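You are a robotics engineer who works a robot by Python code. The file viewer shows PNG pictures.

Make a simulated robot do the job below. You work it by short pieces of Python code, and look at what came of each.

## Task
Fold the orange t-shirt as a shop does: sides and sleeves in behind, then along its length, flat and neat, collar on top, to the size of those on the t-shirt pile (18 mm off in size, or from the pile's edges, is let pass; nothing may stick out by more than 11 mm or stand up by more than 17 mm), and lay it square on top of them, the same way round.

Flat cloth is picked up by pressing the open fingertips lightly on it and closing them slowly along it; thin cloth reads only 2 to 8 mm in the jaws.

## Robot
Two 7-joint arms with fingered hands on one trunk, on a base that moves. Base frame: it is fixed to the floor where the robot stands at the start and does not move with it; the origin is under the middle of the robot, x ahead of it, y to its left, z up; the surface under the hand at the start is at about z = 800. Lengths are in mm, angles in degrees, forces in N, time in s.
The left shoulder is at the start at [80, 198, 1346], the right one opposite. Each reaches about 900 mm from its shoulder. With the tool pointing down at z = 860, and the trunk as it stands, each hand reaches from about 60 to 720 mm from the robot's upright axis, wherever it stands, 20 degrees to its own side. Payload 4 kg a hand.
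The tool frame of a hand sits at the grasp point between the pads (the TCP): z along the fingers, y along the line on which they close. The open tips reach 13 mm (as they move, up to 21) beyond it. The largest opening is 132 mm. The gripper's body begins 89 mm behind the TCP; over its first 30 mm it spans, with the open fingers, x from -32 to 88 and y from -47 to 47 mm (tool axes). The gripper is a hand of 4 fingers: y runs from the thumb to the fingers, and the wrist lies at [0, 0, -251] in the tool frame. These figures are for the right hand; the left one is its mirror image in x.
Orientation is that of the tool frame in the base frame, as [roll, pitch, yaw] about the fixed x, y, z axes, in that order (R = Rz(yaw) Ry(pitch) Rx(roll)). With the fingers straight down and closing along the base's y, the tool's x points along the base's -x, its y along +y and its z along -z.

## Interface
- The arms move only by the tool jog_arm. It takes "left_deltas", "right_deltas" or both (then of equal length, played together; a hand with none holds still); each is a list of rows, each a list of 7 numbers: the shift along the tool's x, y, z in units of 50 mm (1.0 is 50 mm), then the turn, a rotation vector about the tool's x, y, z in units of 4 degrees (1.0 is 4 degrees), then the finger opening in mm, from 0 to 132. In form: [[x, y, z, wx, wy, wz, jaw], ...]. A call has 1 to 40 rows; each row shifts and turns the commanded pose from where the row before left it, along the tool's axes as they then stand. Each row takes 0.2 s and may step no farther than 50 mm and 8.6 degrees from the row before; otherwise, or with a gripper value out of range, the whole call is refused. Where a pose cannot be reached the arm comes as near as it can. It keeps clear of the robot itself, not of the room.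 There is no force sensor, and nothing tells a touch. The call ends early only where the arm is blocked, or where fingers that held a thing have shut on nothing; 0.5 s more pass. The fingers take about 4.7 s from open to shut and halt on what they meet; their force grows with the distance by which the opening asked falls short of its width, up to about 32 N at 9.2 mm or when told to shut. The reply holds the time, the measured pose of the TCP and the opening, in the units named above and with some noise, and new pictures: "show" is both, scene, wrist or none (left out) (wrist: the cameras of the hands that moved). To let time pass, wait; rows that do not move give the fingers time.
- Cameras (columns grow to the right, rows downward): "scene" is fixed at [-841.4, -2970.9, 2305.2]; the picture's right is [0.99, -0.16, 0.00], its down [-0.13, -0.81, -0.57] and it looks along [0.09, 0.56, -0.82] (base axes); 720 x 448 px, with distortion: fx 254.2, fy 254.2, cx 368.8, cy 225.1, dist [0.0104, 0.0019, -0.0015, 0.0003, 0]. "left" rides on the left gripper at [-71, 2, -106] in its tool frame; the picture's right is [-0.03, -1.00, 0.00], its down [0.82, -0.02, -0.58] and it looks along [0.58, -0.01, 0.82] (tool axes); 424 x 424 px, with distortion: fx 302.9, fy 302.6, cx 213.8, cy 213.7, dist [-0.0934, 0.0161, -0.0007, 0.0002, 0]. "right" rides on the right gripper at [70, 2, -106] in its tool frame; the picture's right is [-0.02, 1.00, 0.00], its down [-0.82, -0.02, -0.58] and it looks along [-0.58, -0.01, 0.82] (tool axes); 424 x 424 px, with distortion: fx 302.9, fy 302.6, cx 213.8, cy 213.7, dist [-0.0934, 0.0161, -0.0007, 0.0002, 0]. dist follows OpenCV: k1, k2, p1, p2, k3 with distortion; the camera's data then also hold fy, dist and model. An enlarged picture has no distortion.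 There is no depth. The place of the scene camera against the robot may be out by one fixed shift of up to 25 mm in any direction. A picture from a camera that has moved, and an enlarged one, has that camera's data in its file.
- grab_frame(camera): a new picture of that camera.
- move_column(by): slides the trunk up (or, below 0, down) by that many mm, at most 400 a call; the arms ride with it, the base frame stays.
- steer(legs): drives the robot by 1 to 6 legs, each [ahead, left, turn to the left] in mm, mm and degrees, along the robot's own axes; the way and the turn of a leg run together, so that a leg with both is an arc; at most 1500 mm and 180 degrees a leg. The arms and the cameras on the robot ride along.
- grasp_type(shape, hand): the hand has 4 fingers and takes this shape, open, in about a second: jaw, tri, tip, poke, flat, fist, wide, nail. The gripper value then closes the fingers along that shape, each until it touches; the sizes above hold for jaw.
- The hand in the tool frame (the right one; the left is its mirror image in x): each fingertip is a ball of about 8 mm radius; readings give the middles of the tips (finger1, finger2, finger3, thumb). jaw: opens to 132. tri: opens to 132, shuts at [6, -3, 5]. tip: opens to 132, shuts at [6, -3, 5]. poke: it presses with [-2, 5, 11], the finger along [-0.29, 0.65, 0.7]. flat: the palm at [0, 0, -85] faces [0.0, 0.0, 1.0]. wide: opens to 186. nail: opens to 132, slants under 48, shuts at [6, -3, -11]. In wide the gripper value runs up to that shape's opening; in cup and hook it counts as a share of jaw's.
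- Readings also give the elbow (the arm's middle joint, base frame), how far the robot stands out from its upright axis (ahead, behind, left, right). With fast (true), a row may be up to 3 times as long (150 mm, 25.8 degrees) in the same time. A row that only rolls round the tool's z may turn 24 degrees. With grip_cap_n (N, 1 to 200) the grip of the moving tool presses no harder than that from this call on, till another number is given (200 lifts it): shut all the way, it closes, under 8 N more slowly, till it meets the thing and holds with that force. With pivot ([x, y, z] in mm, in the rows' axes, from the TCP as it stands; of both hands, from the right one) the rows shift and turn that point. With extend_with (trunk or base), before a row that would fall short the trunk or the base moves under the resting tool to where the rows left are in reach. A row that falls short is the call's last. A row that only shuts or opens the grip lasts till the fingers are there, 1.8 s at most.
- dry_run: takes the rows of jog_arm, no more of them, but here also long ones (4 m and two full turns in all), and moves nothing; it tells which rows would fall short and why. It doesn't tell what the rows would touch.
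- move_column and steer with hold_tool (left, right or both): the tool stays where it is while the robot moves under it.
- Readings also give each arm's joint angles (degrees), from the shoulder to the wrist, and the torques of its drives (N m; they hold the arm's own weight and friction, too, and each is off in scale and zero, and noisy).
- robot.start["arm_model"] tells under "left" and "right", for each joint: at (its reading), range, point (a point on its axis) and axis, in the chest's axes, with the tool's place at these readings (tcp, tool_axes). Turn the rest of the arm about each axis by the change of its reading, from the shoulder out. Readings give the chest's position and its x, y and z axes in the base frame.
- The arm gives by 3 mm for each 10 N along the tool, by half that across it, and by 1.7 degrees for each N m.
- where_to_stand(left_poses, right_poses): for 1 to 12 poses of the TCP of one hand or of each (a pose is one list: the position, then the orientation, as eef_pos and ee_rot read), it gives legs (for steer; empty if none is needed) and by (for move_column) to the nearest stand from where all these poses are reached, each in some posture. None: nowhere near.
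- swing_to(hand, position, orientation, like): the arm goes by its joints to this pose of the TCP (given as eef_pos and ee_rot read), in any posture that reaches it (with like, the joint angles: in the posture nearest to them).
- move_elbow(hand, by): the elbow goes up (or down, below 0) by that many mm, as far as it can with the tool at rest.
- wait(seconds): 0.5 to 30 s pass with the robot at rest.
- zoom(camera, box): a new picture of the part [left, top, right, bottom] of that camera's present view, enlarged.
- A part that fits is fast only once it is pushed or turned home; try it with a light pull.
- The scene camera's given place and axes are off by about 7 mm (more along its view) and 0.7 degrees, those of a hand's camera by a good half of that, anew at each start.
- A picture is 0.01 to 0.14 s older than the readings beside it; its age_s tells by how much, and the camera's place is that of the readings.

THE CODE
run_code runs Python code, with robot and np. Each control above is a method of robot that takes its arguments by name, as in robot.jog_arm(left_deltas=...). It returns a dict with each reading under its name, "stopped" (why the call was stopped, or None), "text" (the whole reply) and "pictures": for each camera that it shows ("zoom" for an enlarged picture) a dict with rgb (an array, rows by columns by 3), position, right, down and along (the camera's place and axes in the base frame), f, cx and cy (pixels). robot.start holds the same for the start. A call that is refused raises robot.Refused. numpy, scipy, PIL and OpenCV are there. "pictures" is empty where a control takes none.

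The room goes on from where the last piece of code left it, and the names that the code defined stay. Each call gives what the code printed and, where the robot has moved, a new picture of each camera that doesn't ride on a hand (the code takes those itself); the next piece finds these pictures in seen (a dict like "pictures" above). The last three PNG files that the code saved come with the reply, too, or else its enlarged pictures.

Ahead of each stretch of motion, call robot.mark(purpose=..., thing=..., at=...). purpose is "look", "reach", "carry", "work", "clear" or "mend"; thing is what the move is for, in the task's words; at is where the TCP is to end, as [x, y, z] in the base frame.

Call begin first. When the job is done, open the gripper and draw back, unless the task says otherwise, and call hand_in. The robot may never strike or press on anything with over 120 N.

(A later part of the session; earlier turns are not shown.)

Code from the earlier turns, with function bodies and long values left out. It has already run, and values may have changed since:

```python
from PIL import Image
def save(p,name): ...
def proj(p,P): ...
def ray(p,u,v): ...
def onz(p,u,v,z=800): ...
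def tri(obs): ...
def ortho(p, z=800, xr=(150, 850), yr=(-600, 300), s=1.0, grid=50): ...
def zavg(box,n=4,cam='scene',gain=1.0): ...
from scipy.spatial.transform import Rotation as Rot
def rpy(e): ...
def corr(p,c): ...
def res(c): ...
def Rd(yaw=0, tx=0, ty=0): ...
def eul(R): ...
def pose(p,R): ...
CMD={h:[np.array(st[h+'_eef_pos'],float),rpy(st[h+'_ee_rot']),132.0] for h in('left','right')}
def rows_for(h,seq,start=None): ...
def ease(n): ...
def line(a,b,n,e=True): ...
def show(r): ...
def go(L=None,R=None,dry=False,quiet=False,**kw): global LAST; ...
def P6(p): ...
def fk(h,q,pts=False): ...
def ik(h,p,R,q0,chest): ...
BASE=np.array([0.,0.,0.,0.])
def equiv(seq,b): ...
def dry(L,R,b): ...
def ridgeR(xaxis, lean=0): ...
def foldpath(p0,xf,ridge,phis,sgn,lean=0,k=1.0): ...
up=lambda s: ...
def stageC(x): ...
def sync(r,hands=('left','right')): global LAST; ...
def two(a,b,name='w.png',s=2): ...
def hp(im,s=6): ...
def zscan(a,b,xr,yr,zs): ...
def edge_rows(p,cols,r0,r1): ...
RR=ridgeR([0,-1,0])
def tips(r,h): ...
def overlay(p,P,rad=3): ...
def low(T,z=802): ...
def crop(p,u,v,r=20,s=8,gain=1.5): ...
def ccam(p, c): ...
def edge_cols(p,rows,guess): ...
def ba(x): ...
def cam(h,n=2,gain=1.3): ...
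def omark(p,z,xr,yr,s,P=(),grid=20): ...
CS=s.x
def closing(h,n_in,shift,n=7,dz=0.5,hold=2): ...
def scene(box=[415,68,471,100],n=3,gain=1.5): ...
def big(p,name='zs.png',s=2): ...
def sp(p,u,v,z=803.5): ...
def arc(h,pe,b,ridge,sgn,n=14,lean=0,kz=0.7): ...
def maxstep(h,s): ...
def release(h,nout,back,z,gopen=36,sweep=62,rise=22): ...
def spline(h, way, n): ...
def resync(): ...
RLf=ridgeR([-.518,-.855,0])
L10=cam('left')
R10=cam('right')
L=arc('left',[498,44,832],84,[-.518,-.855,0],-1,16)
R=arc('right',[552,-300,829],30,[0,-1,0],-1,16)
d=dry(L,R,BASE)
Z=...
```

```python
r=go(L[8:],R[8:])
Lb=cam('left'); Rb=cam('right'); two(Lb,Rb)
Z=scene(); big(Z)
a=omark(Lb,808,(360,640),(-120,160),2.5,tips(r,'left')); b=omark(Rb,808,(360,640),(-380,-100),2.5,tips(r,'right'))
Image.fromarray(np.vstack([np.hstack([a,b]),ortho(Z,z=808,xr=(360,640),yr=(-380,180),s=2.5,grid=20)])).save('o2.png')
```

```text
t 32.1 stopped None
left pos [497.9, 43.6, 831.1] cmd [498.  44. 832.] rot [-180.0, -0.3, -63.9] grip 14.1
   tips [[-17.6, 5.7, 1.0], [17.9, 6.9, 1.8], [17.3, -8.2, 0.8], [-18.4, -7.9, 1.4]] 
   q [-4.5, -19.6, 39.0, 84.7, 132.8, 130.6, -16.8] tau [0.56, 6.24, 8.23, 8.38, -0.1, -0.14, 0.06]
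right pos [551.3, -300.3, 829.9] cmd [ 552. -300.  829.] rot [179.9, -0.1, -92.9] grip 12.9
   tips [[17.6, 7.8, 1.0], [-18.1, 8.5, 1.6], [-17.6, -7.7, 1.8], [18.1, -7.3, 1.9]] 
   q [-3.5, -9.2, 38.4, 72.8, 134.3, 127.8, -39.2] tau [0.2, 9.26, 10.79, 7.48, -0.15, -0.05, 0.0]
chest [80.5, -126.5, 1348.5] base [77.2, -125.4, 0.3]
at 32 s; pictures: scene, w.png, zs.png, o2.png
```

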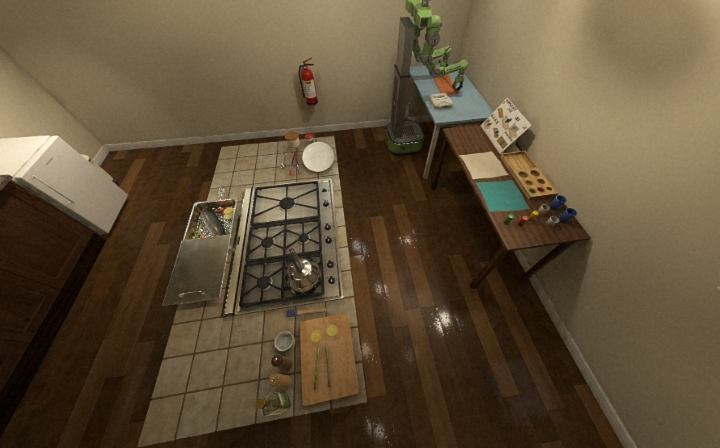

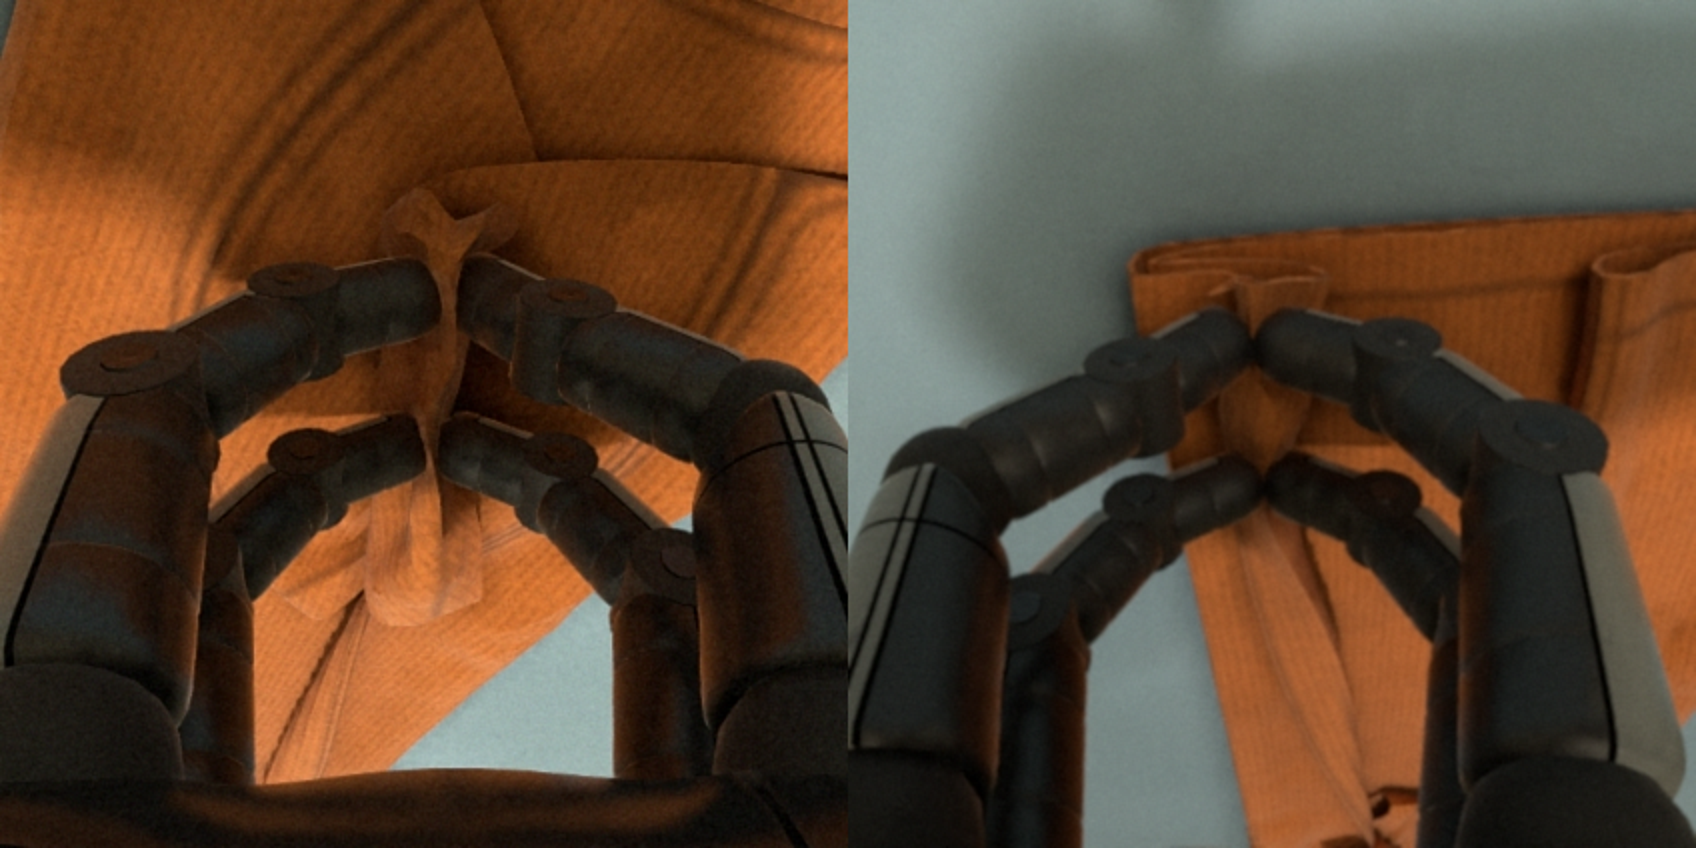

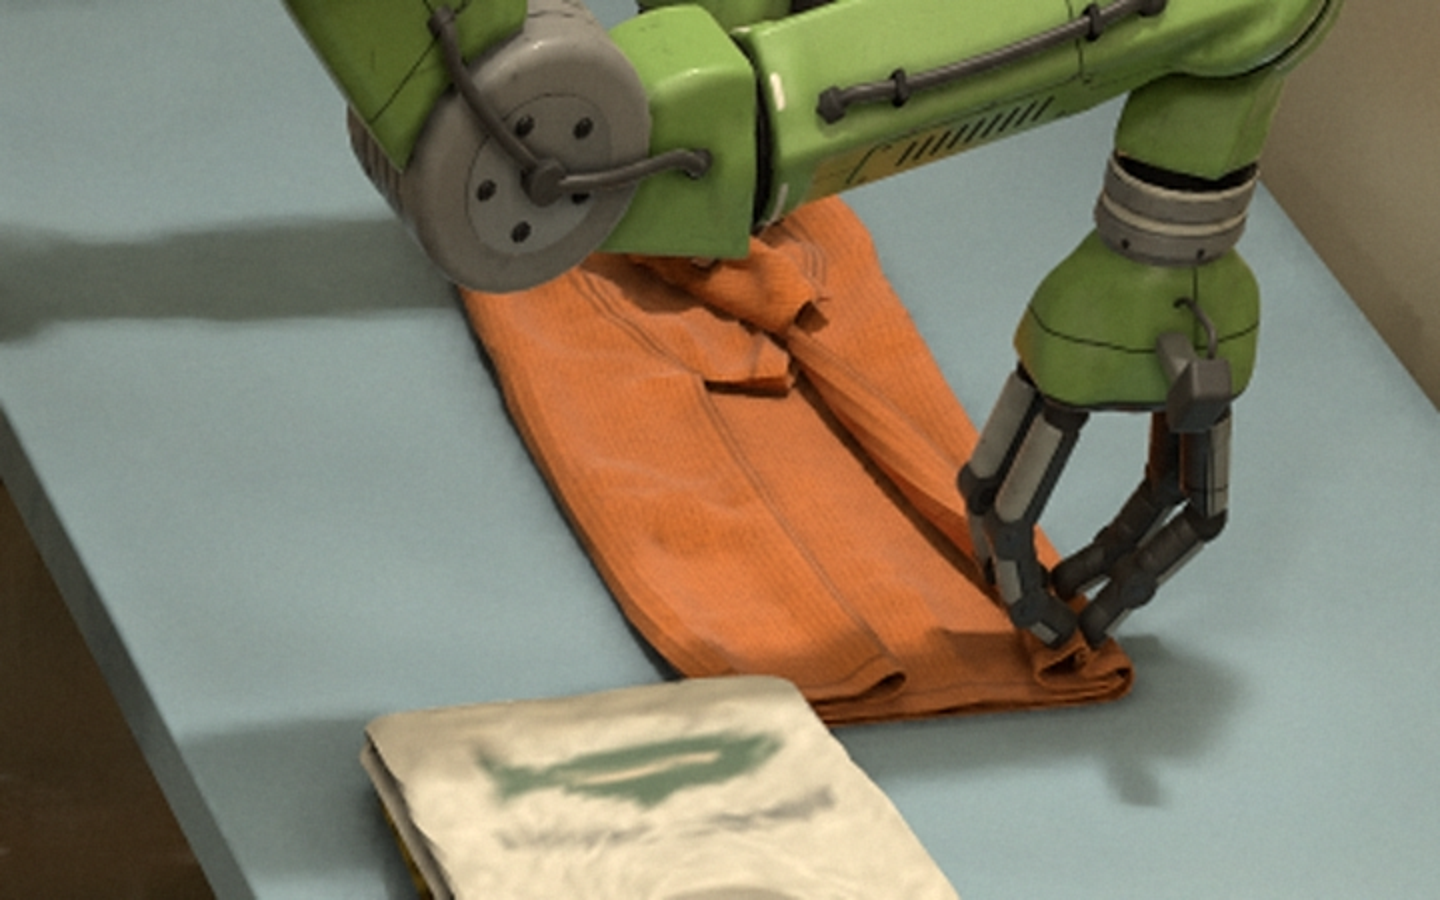

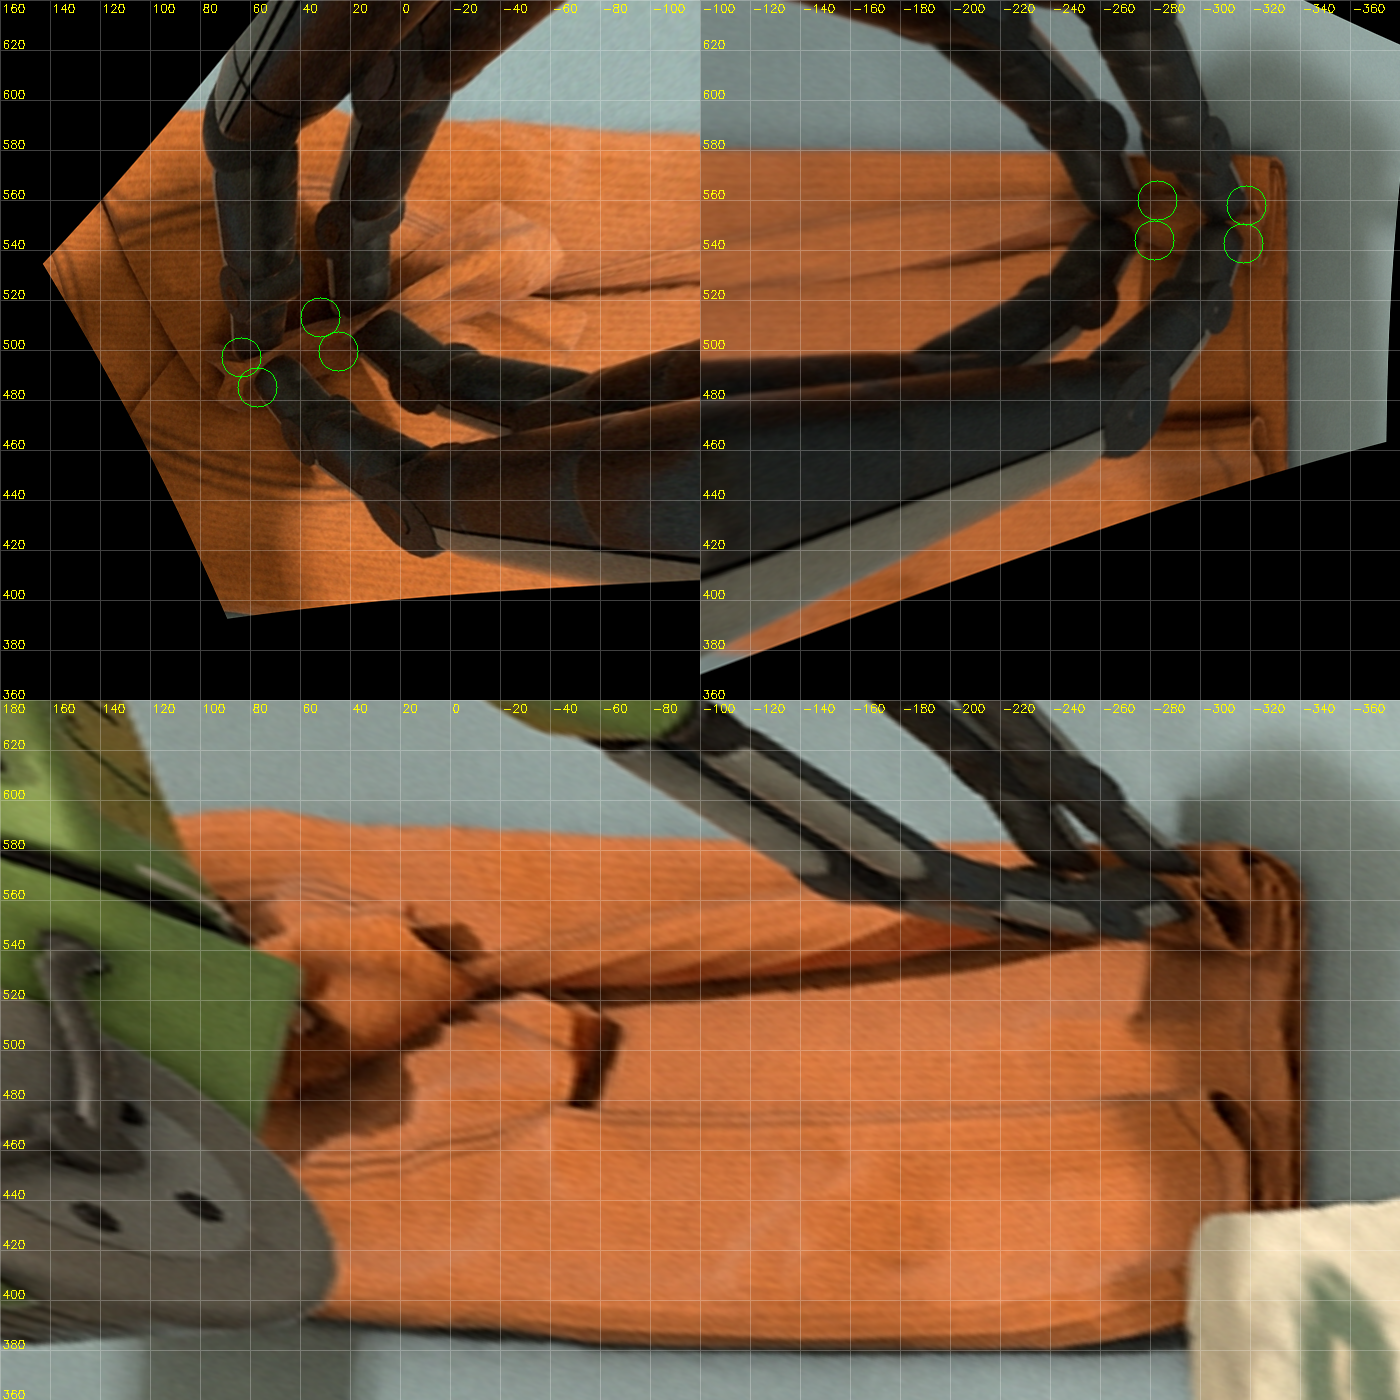

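```python
robot.mark(purpose='clear',thing='orange t-shirt: let go of the far side, brushing its edge flat',at=[430,25,855])
def release2(h,nout,back,z0,z1,travel,gopen=30,rise=28):
    p,R,g=CMD[h]; nout=np.array(nout,float); nout/=np.linalg.norm(nout)
    p1=p+np.array(back,float); p1[2]=z0
    s=line(CMD[h],[p1,R,0],2)
    gg=[6,12,18,24,gopen,gopen,gopen,gopen,gopen,gopen]
    f=np.array([0.0,.05,.14,.28,.45,.64,.83,1.0,1.06,1.14]); zz=[0,.3,.6,.9,1,1,1,1]
    out=[]
    for i in range(10):
        q=p1+nout*(travel*f[i]+gg[i]/2); q[2]=z0+(z1-z0)*zz[i] if i<8 else z1+(12 if i==8 else rise)
        out.append([q,R,gg[i]])
    return s+out
L=release2('left',[-.96,-.28,0],[0,0,0],828,827.5,48); R=release2('right',[-1,.03,0],[0,0,0],823,822.5,46)
r=go(L,R)
Lc=cam('left'); Rc=cam('right'); two(Lc,Rc)
Z=scene(); big(Z)
a=omark(Lc,808,(360,640),(-120,160),2.5,tips(r,'left')); b=omark(Rc,808,(360,640),(-380,-100),2.5,tips(r,'right'))
Image.fromarray(np.vstack([np.hstack([a,b]),ortho(Z,z=808,xr=(360,640),yr=(-380,180),s=2.5,grid=20)])).save('o2.png')
```

```text
t 35.0 stopped None
left pos [430.8, 24.0, 855.2] cmd [431.1  24.5 855.5] rot [-179.8, -0.3, -63.9] grip 29.1
   tips [[-18.4, 23.0, 5.1], [17.6, 22.9, 5.4], [18.6, -23.5, 5.8], [-18.9, -22.6, 5.0]] 
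   q [-9.7, -33.5, 43.8, 97.2, 128.7, 136.5, -15.6] tau [0.08, 3.82, 7.34, 7.86, -0.12, 0.1, -0.05]
right pos [483.9, -297.7, 851.6] cmd [ 484.6 -298.   850.5] rot [179.9, -0.1, -92.9] grip 30.3
   tips [[17.6, 22.8, 5.3], [-18.2, 23.1, 4.7], [-17.9, -23.1, 5.7], [18.5, -22.3, 4.7]] 
   q [-4.7, -24.8, 45.7, 85.3, 129.4, 135.2, -42.9] tau [1.01, 6.19, 9.69, 6.87, -0.08, 0.11, -0.04]
chest [79.2, -126.5, 1348.5] base [77.2, -125.4, 0.3]
at 35 s; pictures: scene, w.png, zs.png, o2.png
```

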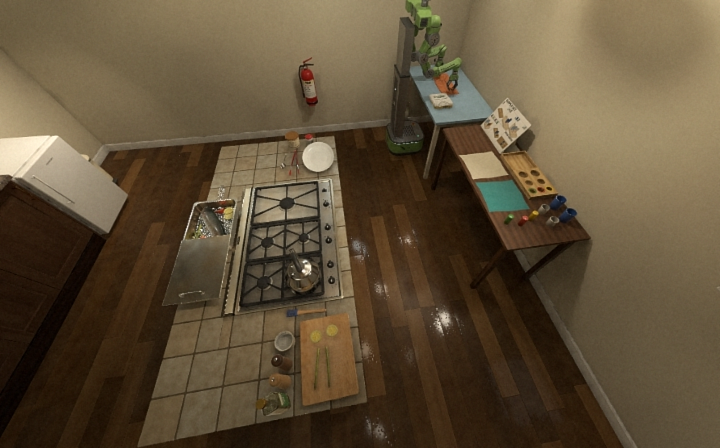

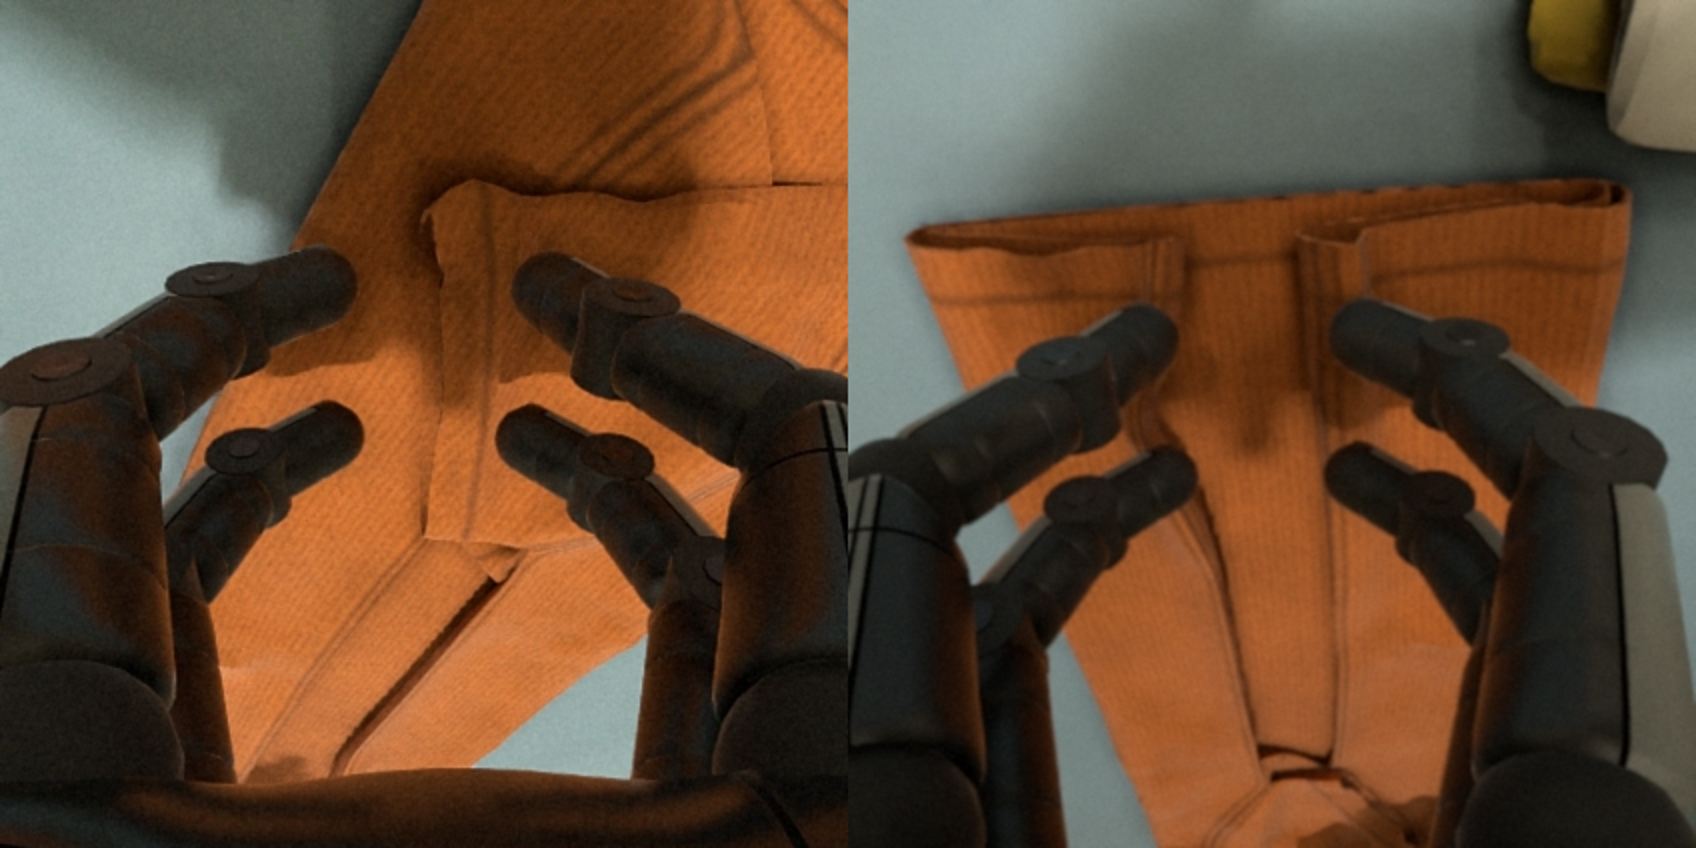

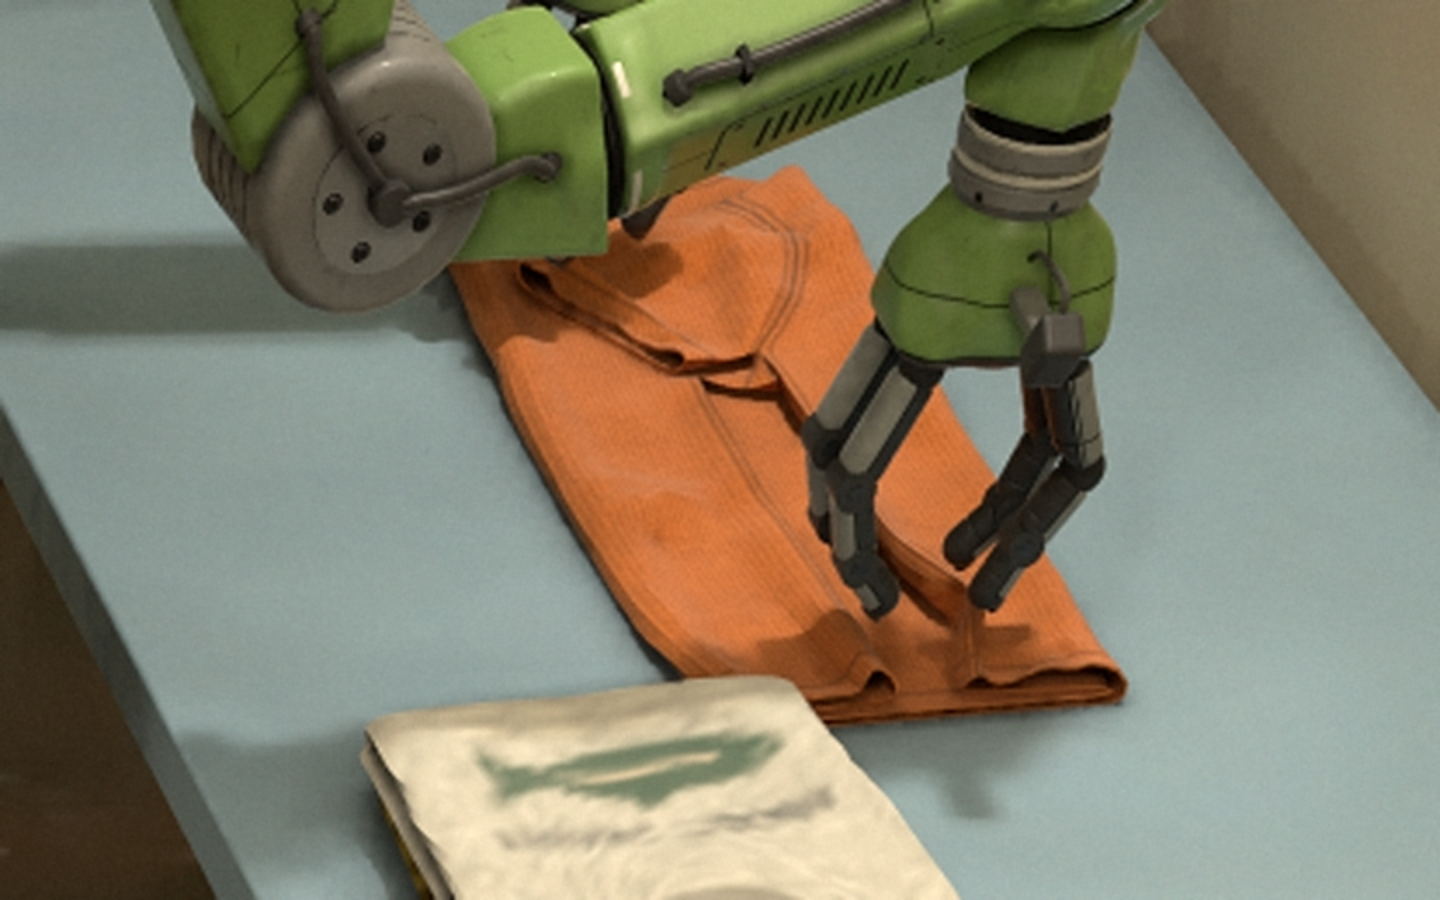

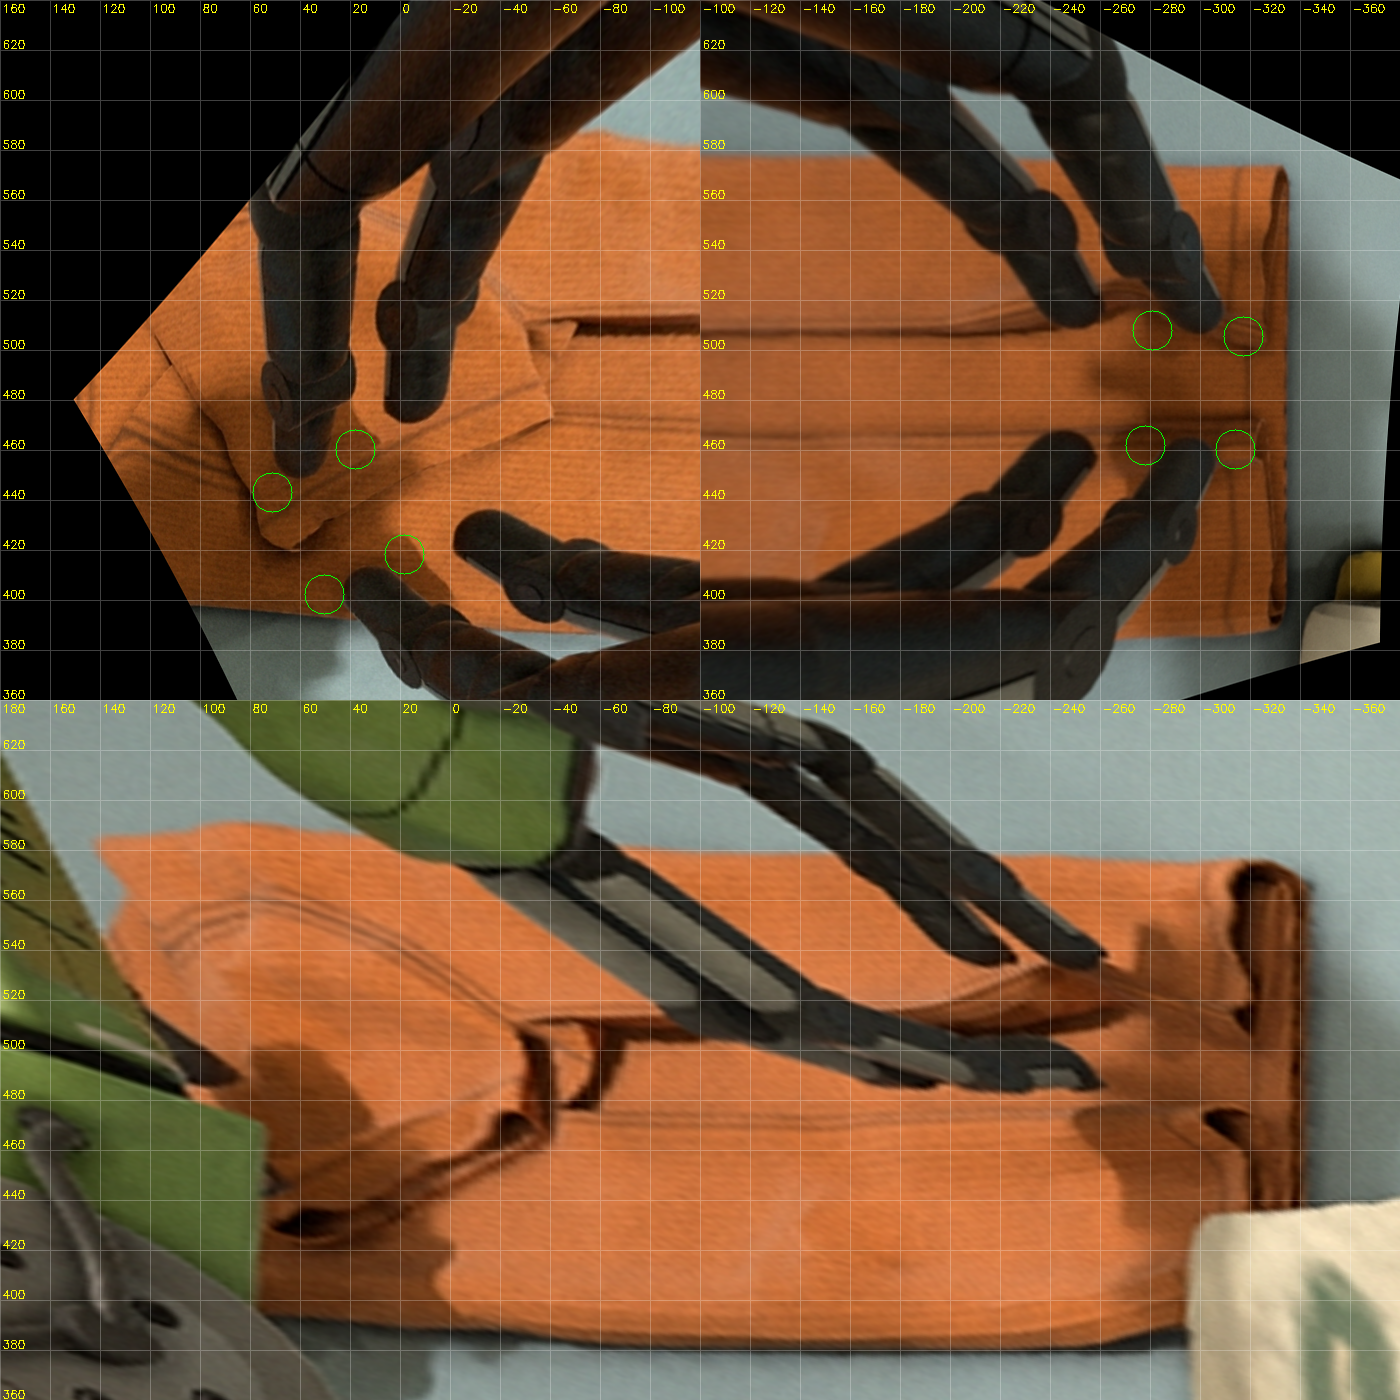

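```python
sync(r,hands=()); print(BASE)
Zr=corr(zavg([365,0,505,165],2,gain=1.6),CS); big(Zr,'room.png')
for n,(u,v,z) in dict(c1=(567,362,801),c2=(836,341,801),c3=(720,668,801),leg_top=(578,400,760),wall=(400,680,0),wall2=(650,660,0)).items(): print(n,sp(Zr,u,v,z))
import re
def short(t):
    out=[]
    for x in t.split('\n'):
        m=re.match(r'(left|right) hand would fall short: row ([\d, ]+) \(row \d+: ([^;]*); short by ([\d.]+) mm and ([\d.]+)',x)
        if m: out.append(f"{m[1][0]}[{m[2]}] {m[3][:32]} {m[4]}/{m[5]}")
    return ' | '.join(out) or ('ok' if t.startswith('every') else t[:200])
def dry2(L,R,b):
    try: return short(robot.dry_run(left_deltas=rows_for('left',equiv(L,b)),right_deltas=rows_for('right',equiv(R,b)))['text'])
    except robot.Refused as e: return 'refused '+str(e)[:100]
BASE[3]=0
for hd in (0,-15,-30):
  for bx in (20,100):
    ys=[-330,-330,-300,-250,-200,-150,-100,-50,0,50,100]
    L=[[np.array([550,y+(150 if i==0 else 0),830.]),Rd(0),30] for i,y in enumerate(ys)]; R=[[np.array([412,y,830.]),Rd(0),30] for y in ys]
    print(hd,bx,dry2(L,R,[bx,0,hd,0]))
```

```text
[  78.1 -126.2    0.     2.5]
c1 [163. 384. 801.]
c2 [800. 382. 801.]
c3 [ 158. -811.  801.]
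leg_top [172. 291. 760.]
wall [-200.  428.    0.]
wall2 [500. 409.   0.]
0 20 l[2, 3, 4, 5] the arm is stretched 141.0/0.0 | r[8, 9, 10, 11] the arm would meet the other arm 43.0/0.0
0 100 l[2, 3] the arm is stretched 64.0/0.0 | r[9, 10, 11] the arm would meet the other arm 45.0/0.0
-15 20 l[2, 3] the arm is stretched 63.0/0.0 | r[8, 9, 10, 11] the arm would meet the other arm 24.0/0.0
-15 100 r[9, 10, 11] the arm would meet the other arm 25.0/0.0
-30 20 r[8, 9, 10, 11] the arm would meet the other arm 44.0/0.0
-30 100 r[8, 9, 10, 11] the arm would meet the other arm 4.0/0.0
at 35 s; pictures: scene, room.png
```

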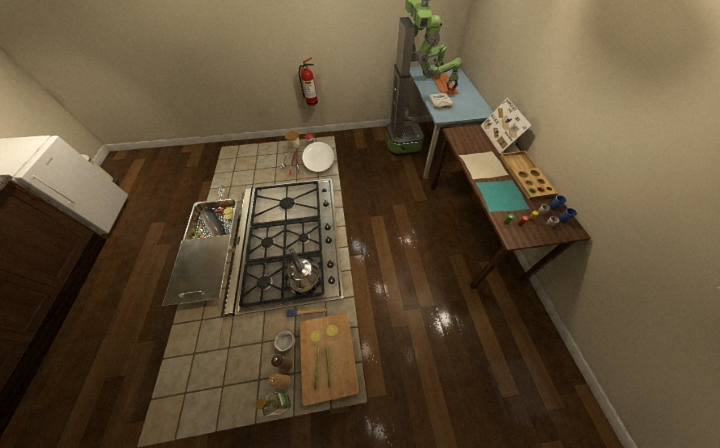

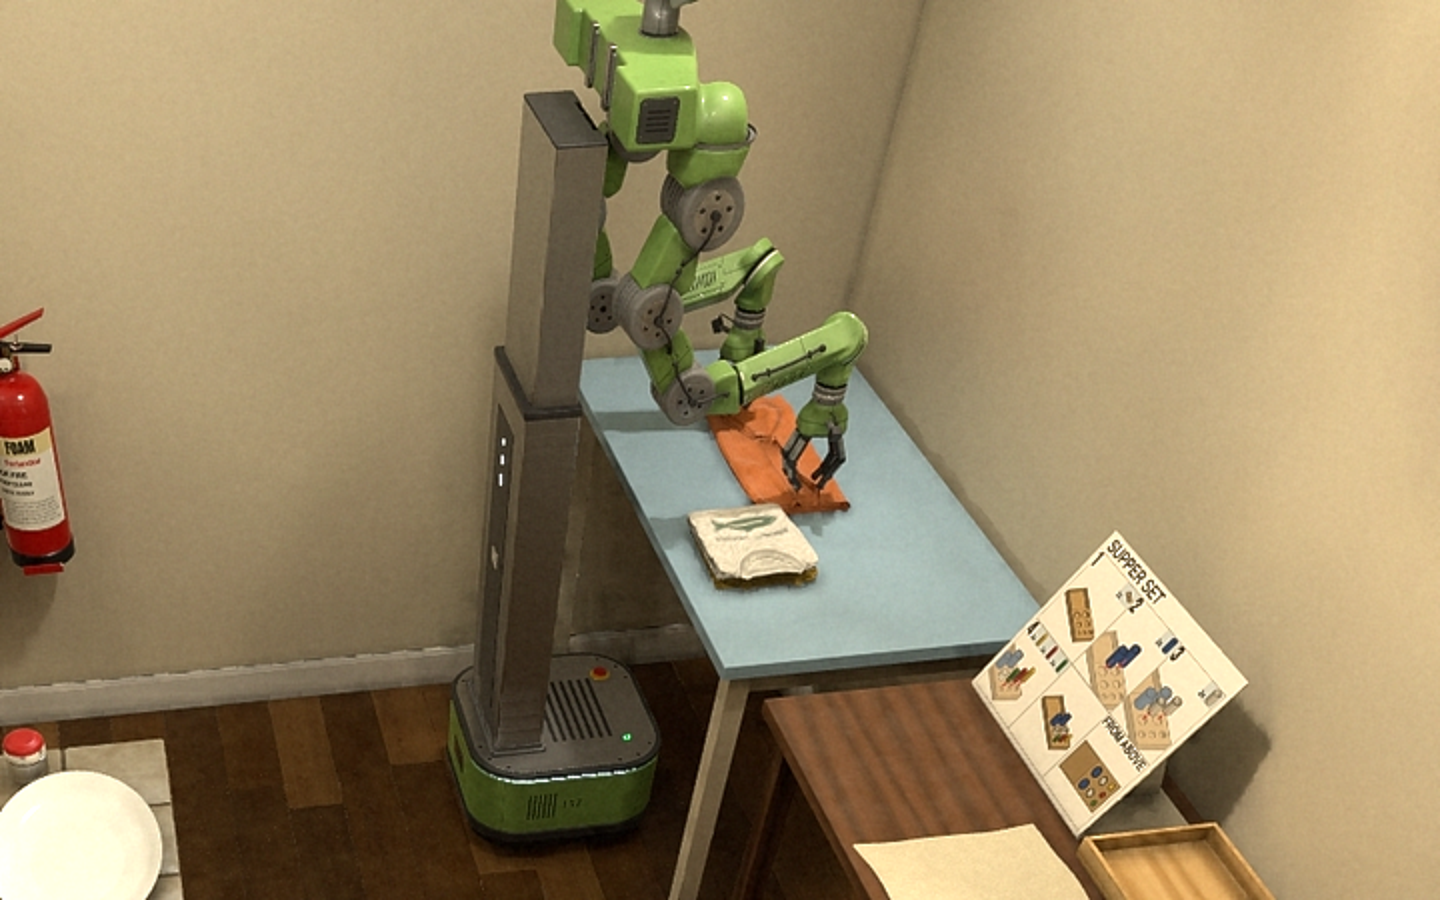

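```python
def pathC(x0,x1,tilt,y0=-277,y1=104,H=135,n=8,sweep=62):
    s=[[np.array([x0,-292,860.]),Rd(0),30],[np.array([x0,-292,814.]),Rd(0),30]]
    for i in range(1,n+1):
        t=i/n; ph=np.pi*t; u=(1-np.cos(ph))/2
        s.append([np.array([x0+(x1-x0)*u,y0+(y1-y0)*u,814+18*t+H*np.sin(ph)]),Rd(0,tx=tilt(u)),0])
    s.append([s[-1][0]+[0,sweep,0],s[-1][1],30]); s.append([s[-1][0]+[0,5,30],s[-1][1],30])
    return s
print(Rd(0,tx=20)[:,2])
for tr in (15,25):
  for b in ([100,0,-15,0],[100,0,-15,40],[130,0,-10,0],[130,0,-10,40],[150,0,0,0],[150,0,0,40],[130,-30,-15,40]):
    L=pathC(550,560,lambda u:0); R=pathC(412,422,lambda u:tr*np.clip((u-.3)/.5,0,1))
    L[0][0][1]=-150
    print(tr,b,dry2(L,R,b))
```

```text
[ 0.          0.34202014 -0.93969262]
15 [100, 0, -15, 0] r[11, 12] the arm would meet the other arm 27.0/0.0
15 [100, 0, -15, 40] r[11, 12] the arm would meet the other arm 35.0/0.0
15 [130, 0, -10, 0] r[11, 12] the arm would meet the other arm 25.0/0.0
15 [130, 0, -10, 40] r[11, 12] the arm would meet the other arm 27.0/0.0
15 [150, 0, 0, 0] r[4, 5, 6, 7, 8, 11, 12] the arm would meet the robot's b 19.0/0.0
15 [150, 0, 0, 40] l[2] the arm is stretched 21.0/0.0 | r[3, 4, 5, 6, 7, 8, 9, 10, 11, 12] the arm would meet the robot's b 10.0/0.0
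15 [130, -30, -15, 40] r[10, 11, 12] the arm would meet the other arm 12.0/0.0
25 [100, 0, -15, 0] r[11] joint 5 at its end (1 is at the  42.0/0.0
25 [100, 0, -15, 40] r[10, 11, 12] joint 3, 5 at its end (1 is at t 36.0/1.0
25 [130, 0, -10, 0] ok
25 [130, 0, -10, 40] r[10, 11, 12] joint 3, 5 at its end (1 is at t 28.0/1.0
25 [150, 0, 0, 0] r[4, 5, 6, 7, 8] the arm would meet the robot's b 19.0/0.0
25 [150, 0, 0, 40] l[2] the arm is stretched 21.0/0.0 | r[3, 4, 5, 6, 7, 8, 9, 10, 11, 12] the arm would meet the robot's b 10.0/0.0
25 [130, -30, -15, 40] r[10, 11, 12] joint 5 at its end (1 is at the  38.0/0.0
at 35 s; pictures: scene
```

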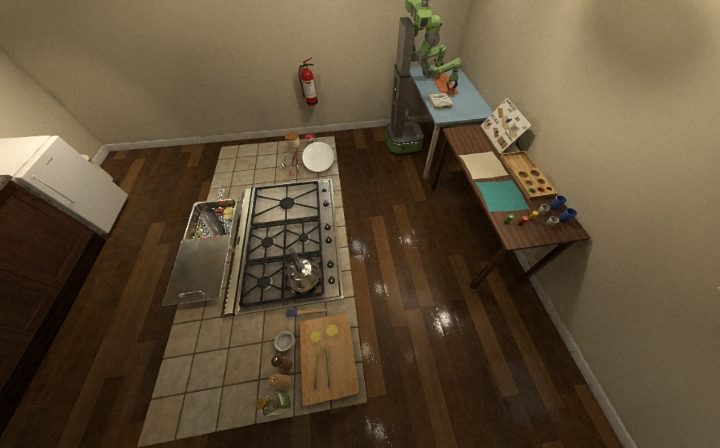

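```python
for tr,tl in ((22,0),(25,0),(20,-6)):
  for b in ([130,0,-10,0],[140,10,-10,0],[120,-8,-10,0],[140,0,-13,0],[135,0,-8,0]):
    L=pathC(550,560,lambda u:tl*u); R=pathC(412,422,lambda u:tr*np.clip((u-.3)/.5,0,1))
    L[0][0][1]=-150
    print(tr,tl,b,dry2(L,R,b))
def pathD1(x,tilt,yt=-230):
    return [[np.array([x,-65,860.]),Rd(0),30],[np.array([x,-65,816.]),Rd(0),30]]+[[np.array([x,-55+(yt+55)*t*t,816+300*t]),Rd(0,tx=-tilt*t),0] for t in (.2,.4,.6,.8,1)]
print('lift')
for tl,tr in ((35,35),(45,30),(45,45),(30,15),(60,45)):
  for b in ([130,0,-10,80],[130,0,-10,40]):
    for yt in (-150,-300):
      print(tl,tr,b,yt,dry2(pathD1(557,tl,yt),pathD1(412,tr,yt),b))
```

```text
22 0 [130, 0, -10, 0] ok
22 0 [140, 10, -10, 0] ok
22 0 [120, -8, -10, 0] ok
22 0 [140, 0, -13, 0] ok
22 0 [135, 0, -8, 0] ok
25 0 [130, 0, -10, 0] ok
25 0 [140, 10, -10, 0] ok
25 0 [120, -8, -10, 0] ok
25 0 [140, 0, -13, 0] ok
25 0 [135, 0, -8, 0] ok
20 -6 [130, 0, -10, 0] ok
20 -6 [140, 10, -10, 0] ok
20 -6 [120, -8, -10, 0] ok
20 -6 [140, 0, -13, 0] ok
20 -6 [135, 0, -8, 0] ok
lift
35 35 [130, 0, -10, 80] -150 l[4] the arm would meet the other arm 42.0/5.0 | r[3, 6, 7] the arm would meet the other arm 14.0/2.0
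35 35 [130, 0, -10, 80] -300 ok
35 35 [130, 0, -10, 40] -150 r[6, 7] joint 3, 6 at its end (1 is at t 67.0/8.0
35 35 [130, 0, -10, 40] -300 r[6, 7] joint 3, 6 at its end (1 is at t 66.0/6.0
45 30 [130, 0, -10, 80] -150 l[7] joint 5 at its end (1 is at the  52.0/6.0 | r[6, 7] joint 3, 6 at its end (1 is at t 23.0/2.0
45 30 [130, 0, -10, 80] -300 l[6, 7] joint 5 at its end (1 is at the  4.0/1.0
45 30 [130, 0, -10, 40] -150 l[7] joint 5 at its end (1 is at the  6.0/1.0 | r[6, 7] joint 3, 6 at its end (1 is at t 61.0/6.0
45 30 [130, 0, -10, 40] -300 l[7] joint 5 at its end (1 is at the  52.0/5.0 | r[6, 7] joint 3, 6 at its end (1 is at t 52.0/4.0
45 45 [130, 0, -10, 80] -150 l[7] joint 5 at its end (1 is at the  52.0/6.0 | r[3, 4, 5, 6, 7] the arm would meet the other arm 14.0/2.0
45 45 [130, 0, -10, 80] -300 l[5, 6, 7] the arm would meet the other arm 68.0/7.0 | r[3, 4, 5, 6, 7] the arm would meet the other arm 14.0/2.0
45 45 [130, 0, -10, 40] -150 l[7] joint 5 at its end (1 is at the  6.0/1.0 | r[5, 6, 7] joint 3, 6 at its end (1 is at t 14.0/2.0
45 45 [130, 0, -10, 40] -300 l[7] joint 5 at its end (1 is at the  52.0/5.0 | r[6, 7] joint 3, 6 at its end (1 is at t 92.0/9.0
30 15 [130, 0, -10, 80] -150 r[7] joint 3, 6 at its end (1 is at t 63.0/3.0
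30 15 [130, 0, -10, 80] -300 r[7] joint 2, 3, 6 at its end (1 is a 24.0/1.0
30 15 [130, 0, -10, 40] -150 r[6, 7] joint 3, 6 at its end (1 is at t 37.0/2.0
30 15 [130, 0, -10, 40] -300 r[6, 7] joint 2, 3, 6 at its end (1 is a 28.0/1.0
60 45 [130, 0, -10, 80] -150 l[5, 6, 7] joint 5 at its end (1 is at the  31.0/6.0 | r[6, 7] joint 3, 6 at its end (1 is at t 45.0/6.0
60 45 [130, 0, -10, 80] -300 l[5, 6, 7] joint 3, 5 at its end (1 is at t 38.0/7.0 | r[6, 7] joint 3, 6 at its end (1 is at t 9.0/1.0
60 45 [130, 0, -10, 40] -150 l[6, 7] joint 5 at its end (1 is at the  64.0/12.0 | r[5, 6, 7] joint 3, 6 at its end (1 is at t 14.0/2.0
60 45 [130, 0, -10, 40] -300 l[5, 6, 7] joint 5 at its end (1 is at the  10.0/2.0 | r[6, 7] joint 3, 6 at its end (1 is at t 92.0/9.0
at 35 s; pictures: scene
```

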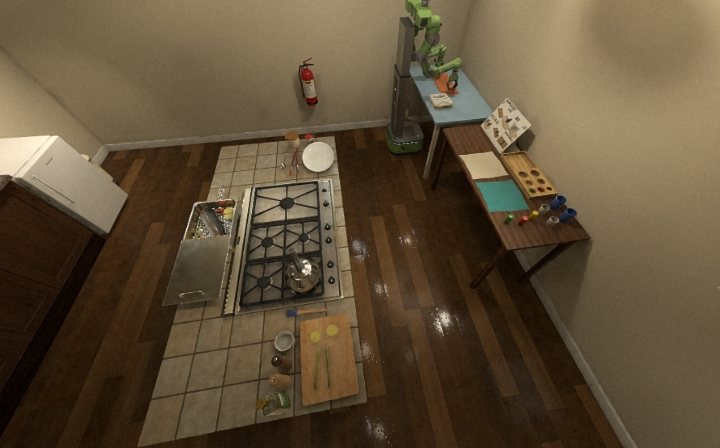

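```python
robot.mark(purpose='reach',thing='orange t-shirt, hem end',at=[412,-292,816])
r=robot.steer(legs=[[43,129,-10]]); sync(r); show(r); print(BASE)
BASE[3]=0
Ld=cam('left'); Rd_=cam('right'); two(Ld,Rd_)
Z=scene(); big(Z)
```

```text
t 36.9 stopped None
left pos [508.6, 88.8, 854.3] cmd [508.6  88.8 854.3] rot [180.0, -0.4, -73.8] grip 29.1
   tips [[-18.4, 23.0, 5.1], [17.6, 22.9, 5.4], [18.6, -23.5, 5.8], [-18.9, -22.6, 5.0]] 
   q [-9.6, -33.5, 43.8, 97.1, 128.7, 136.5, -15.7] tau [0.04, 3.53, 7.71, 8.34, 0.0, 0.02, -0.02]
right pos [504.9, -237.5, 851.7] cmd [ 504.9 -237.5  851.7] rot [179.8, -0.2, -102.9] grip 30.3
   tips [[17.6, 22.8, 5.3], [-18.2, 23.1, 4.7], [-17.9, -23.1, 5.7], [18.5, -22.3, 4.7]] 
   q [-4.7, -24.8, 45.9, 85.2, 129.3, 135.3, -43.0] tau [0.39, 6.06, 10.19, 6.85, -0.14, 0.09, -0.06]
chest [136.7, 2.0, 1348.5] base [135.5, 1.1, -10.1]
[135.6          2.3         -9.96250776   2.5       ]
at 37 s; pictures: scene, w.png, zs.png
```

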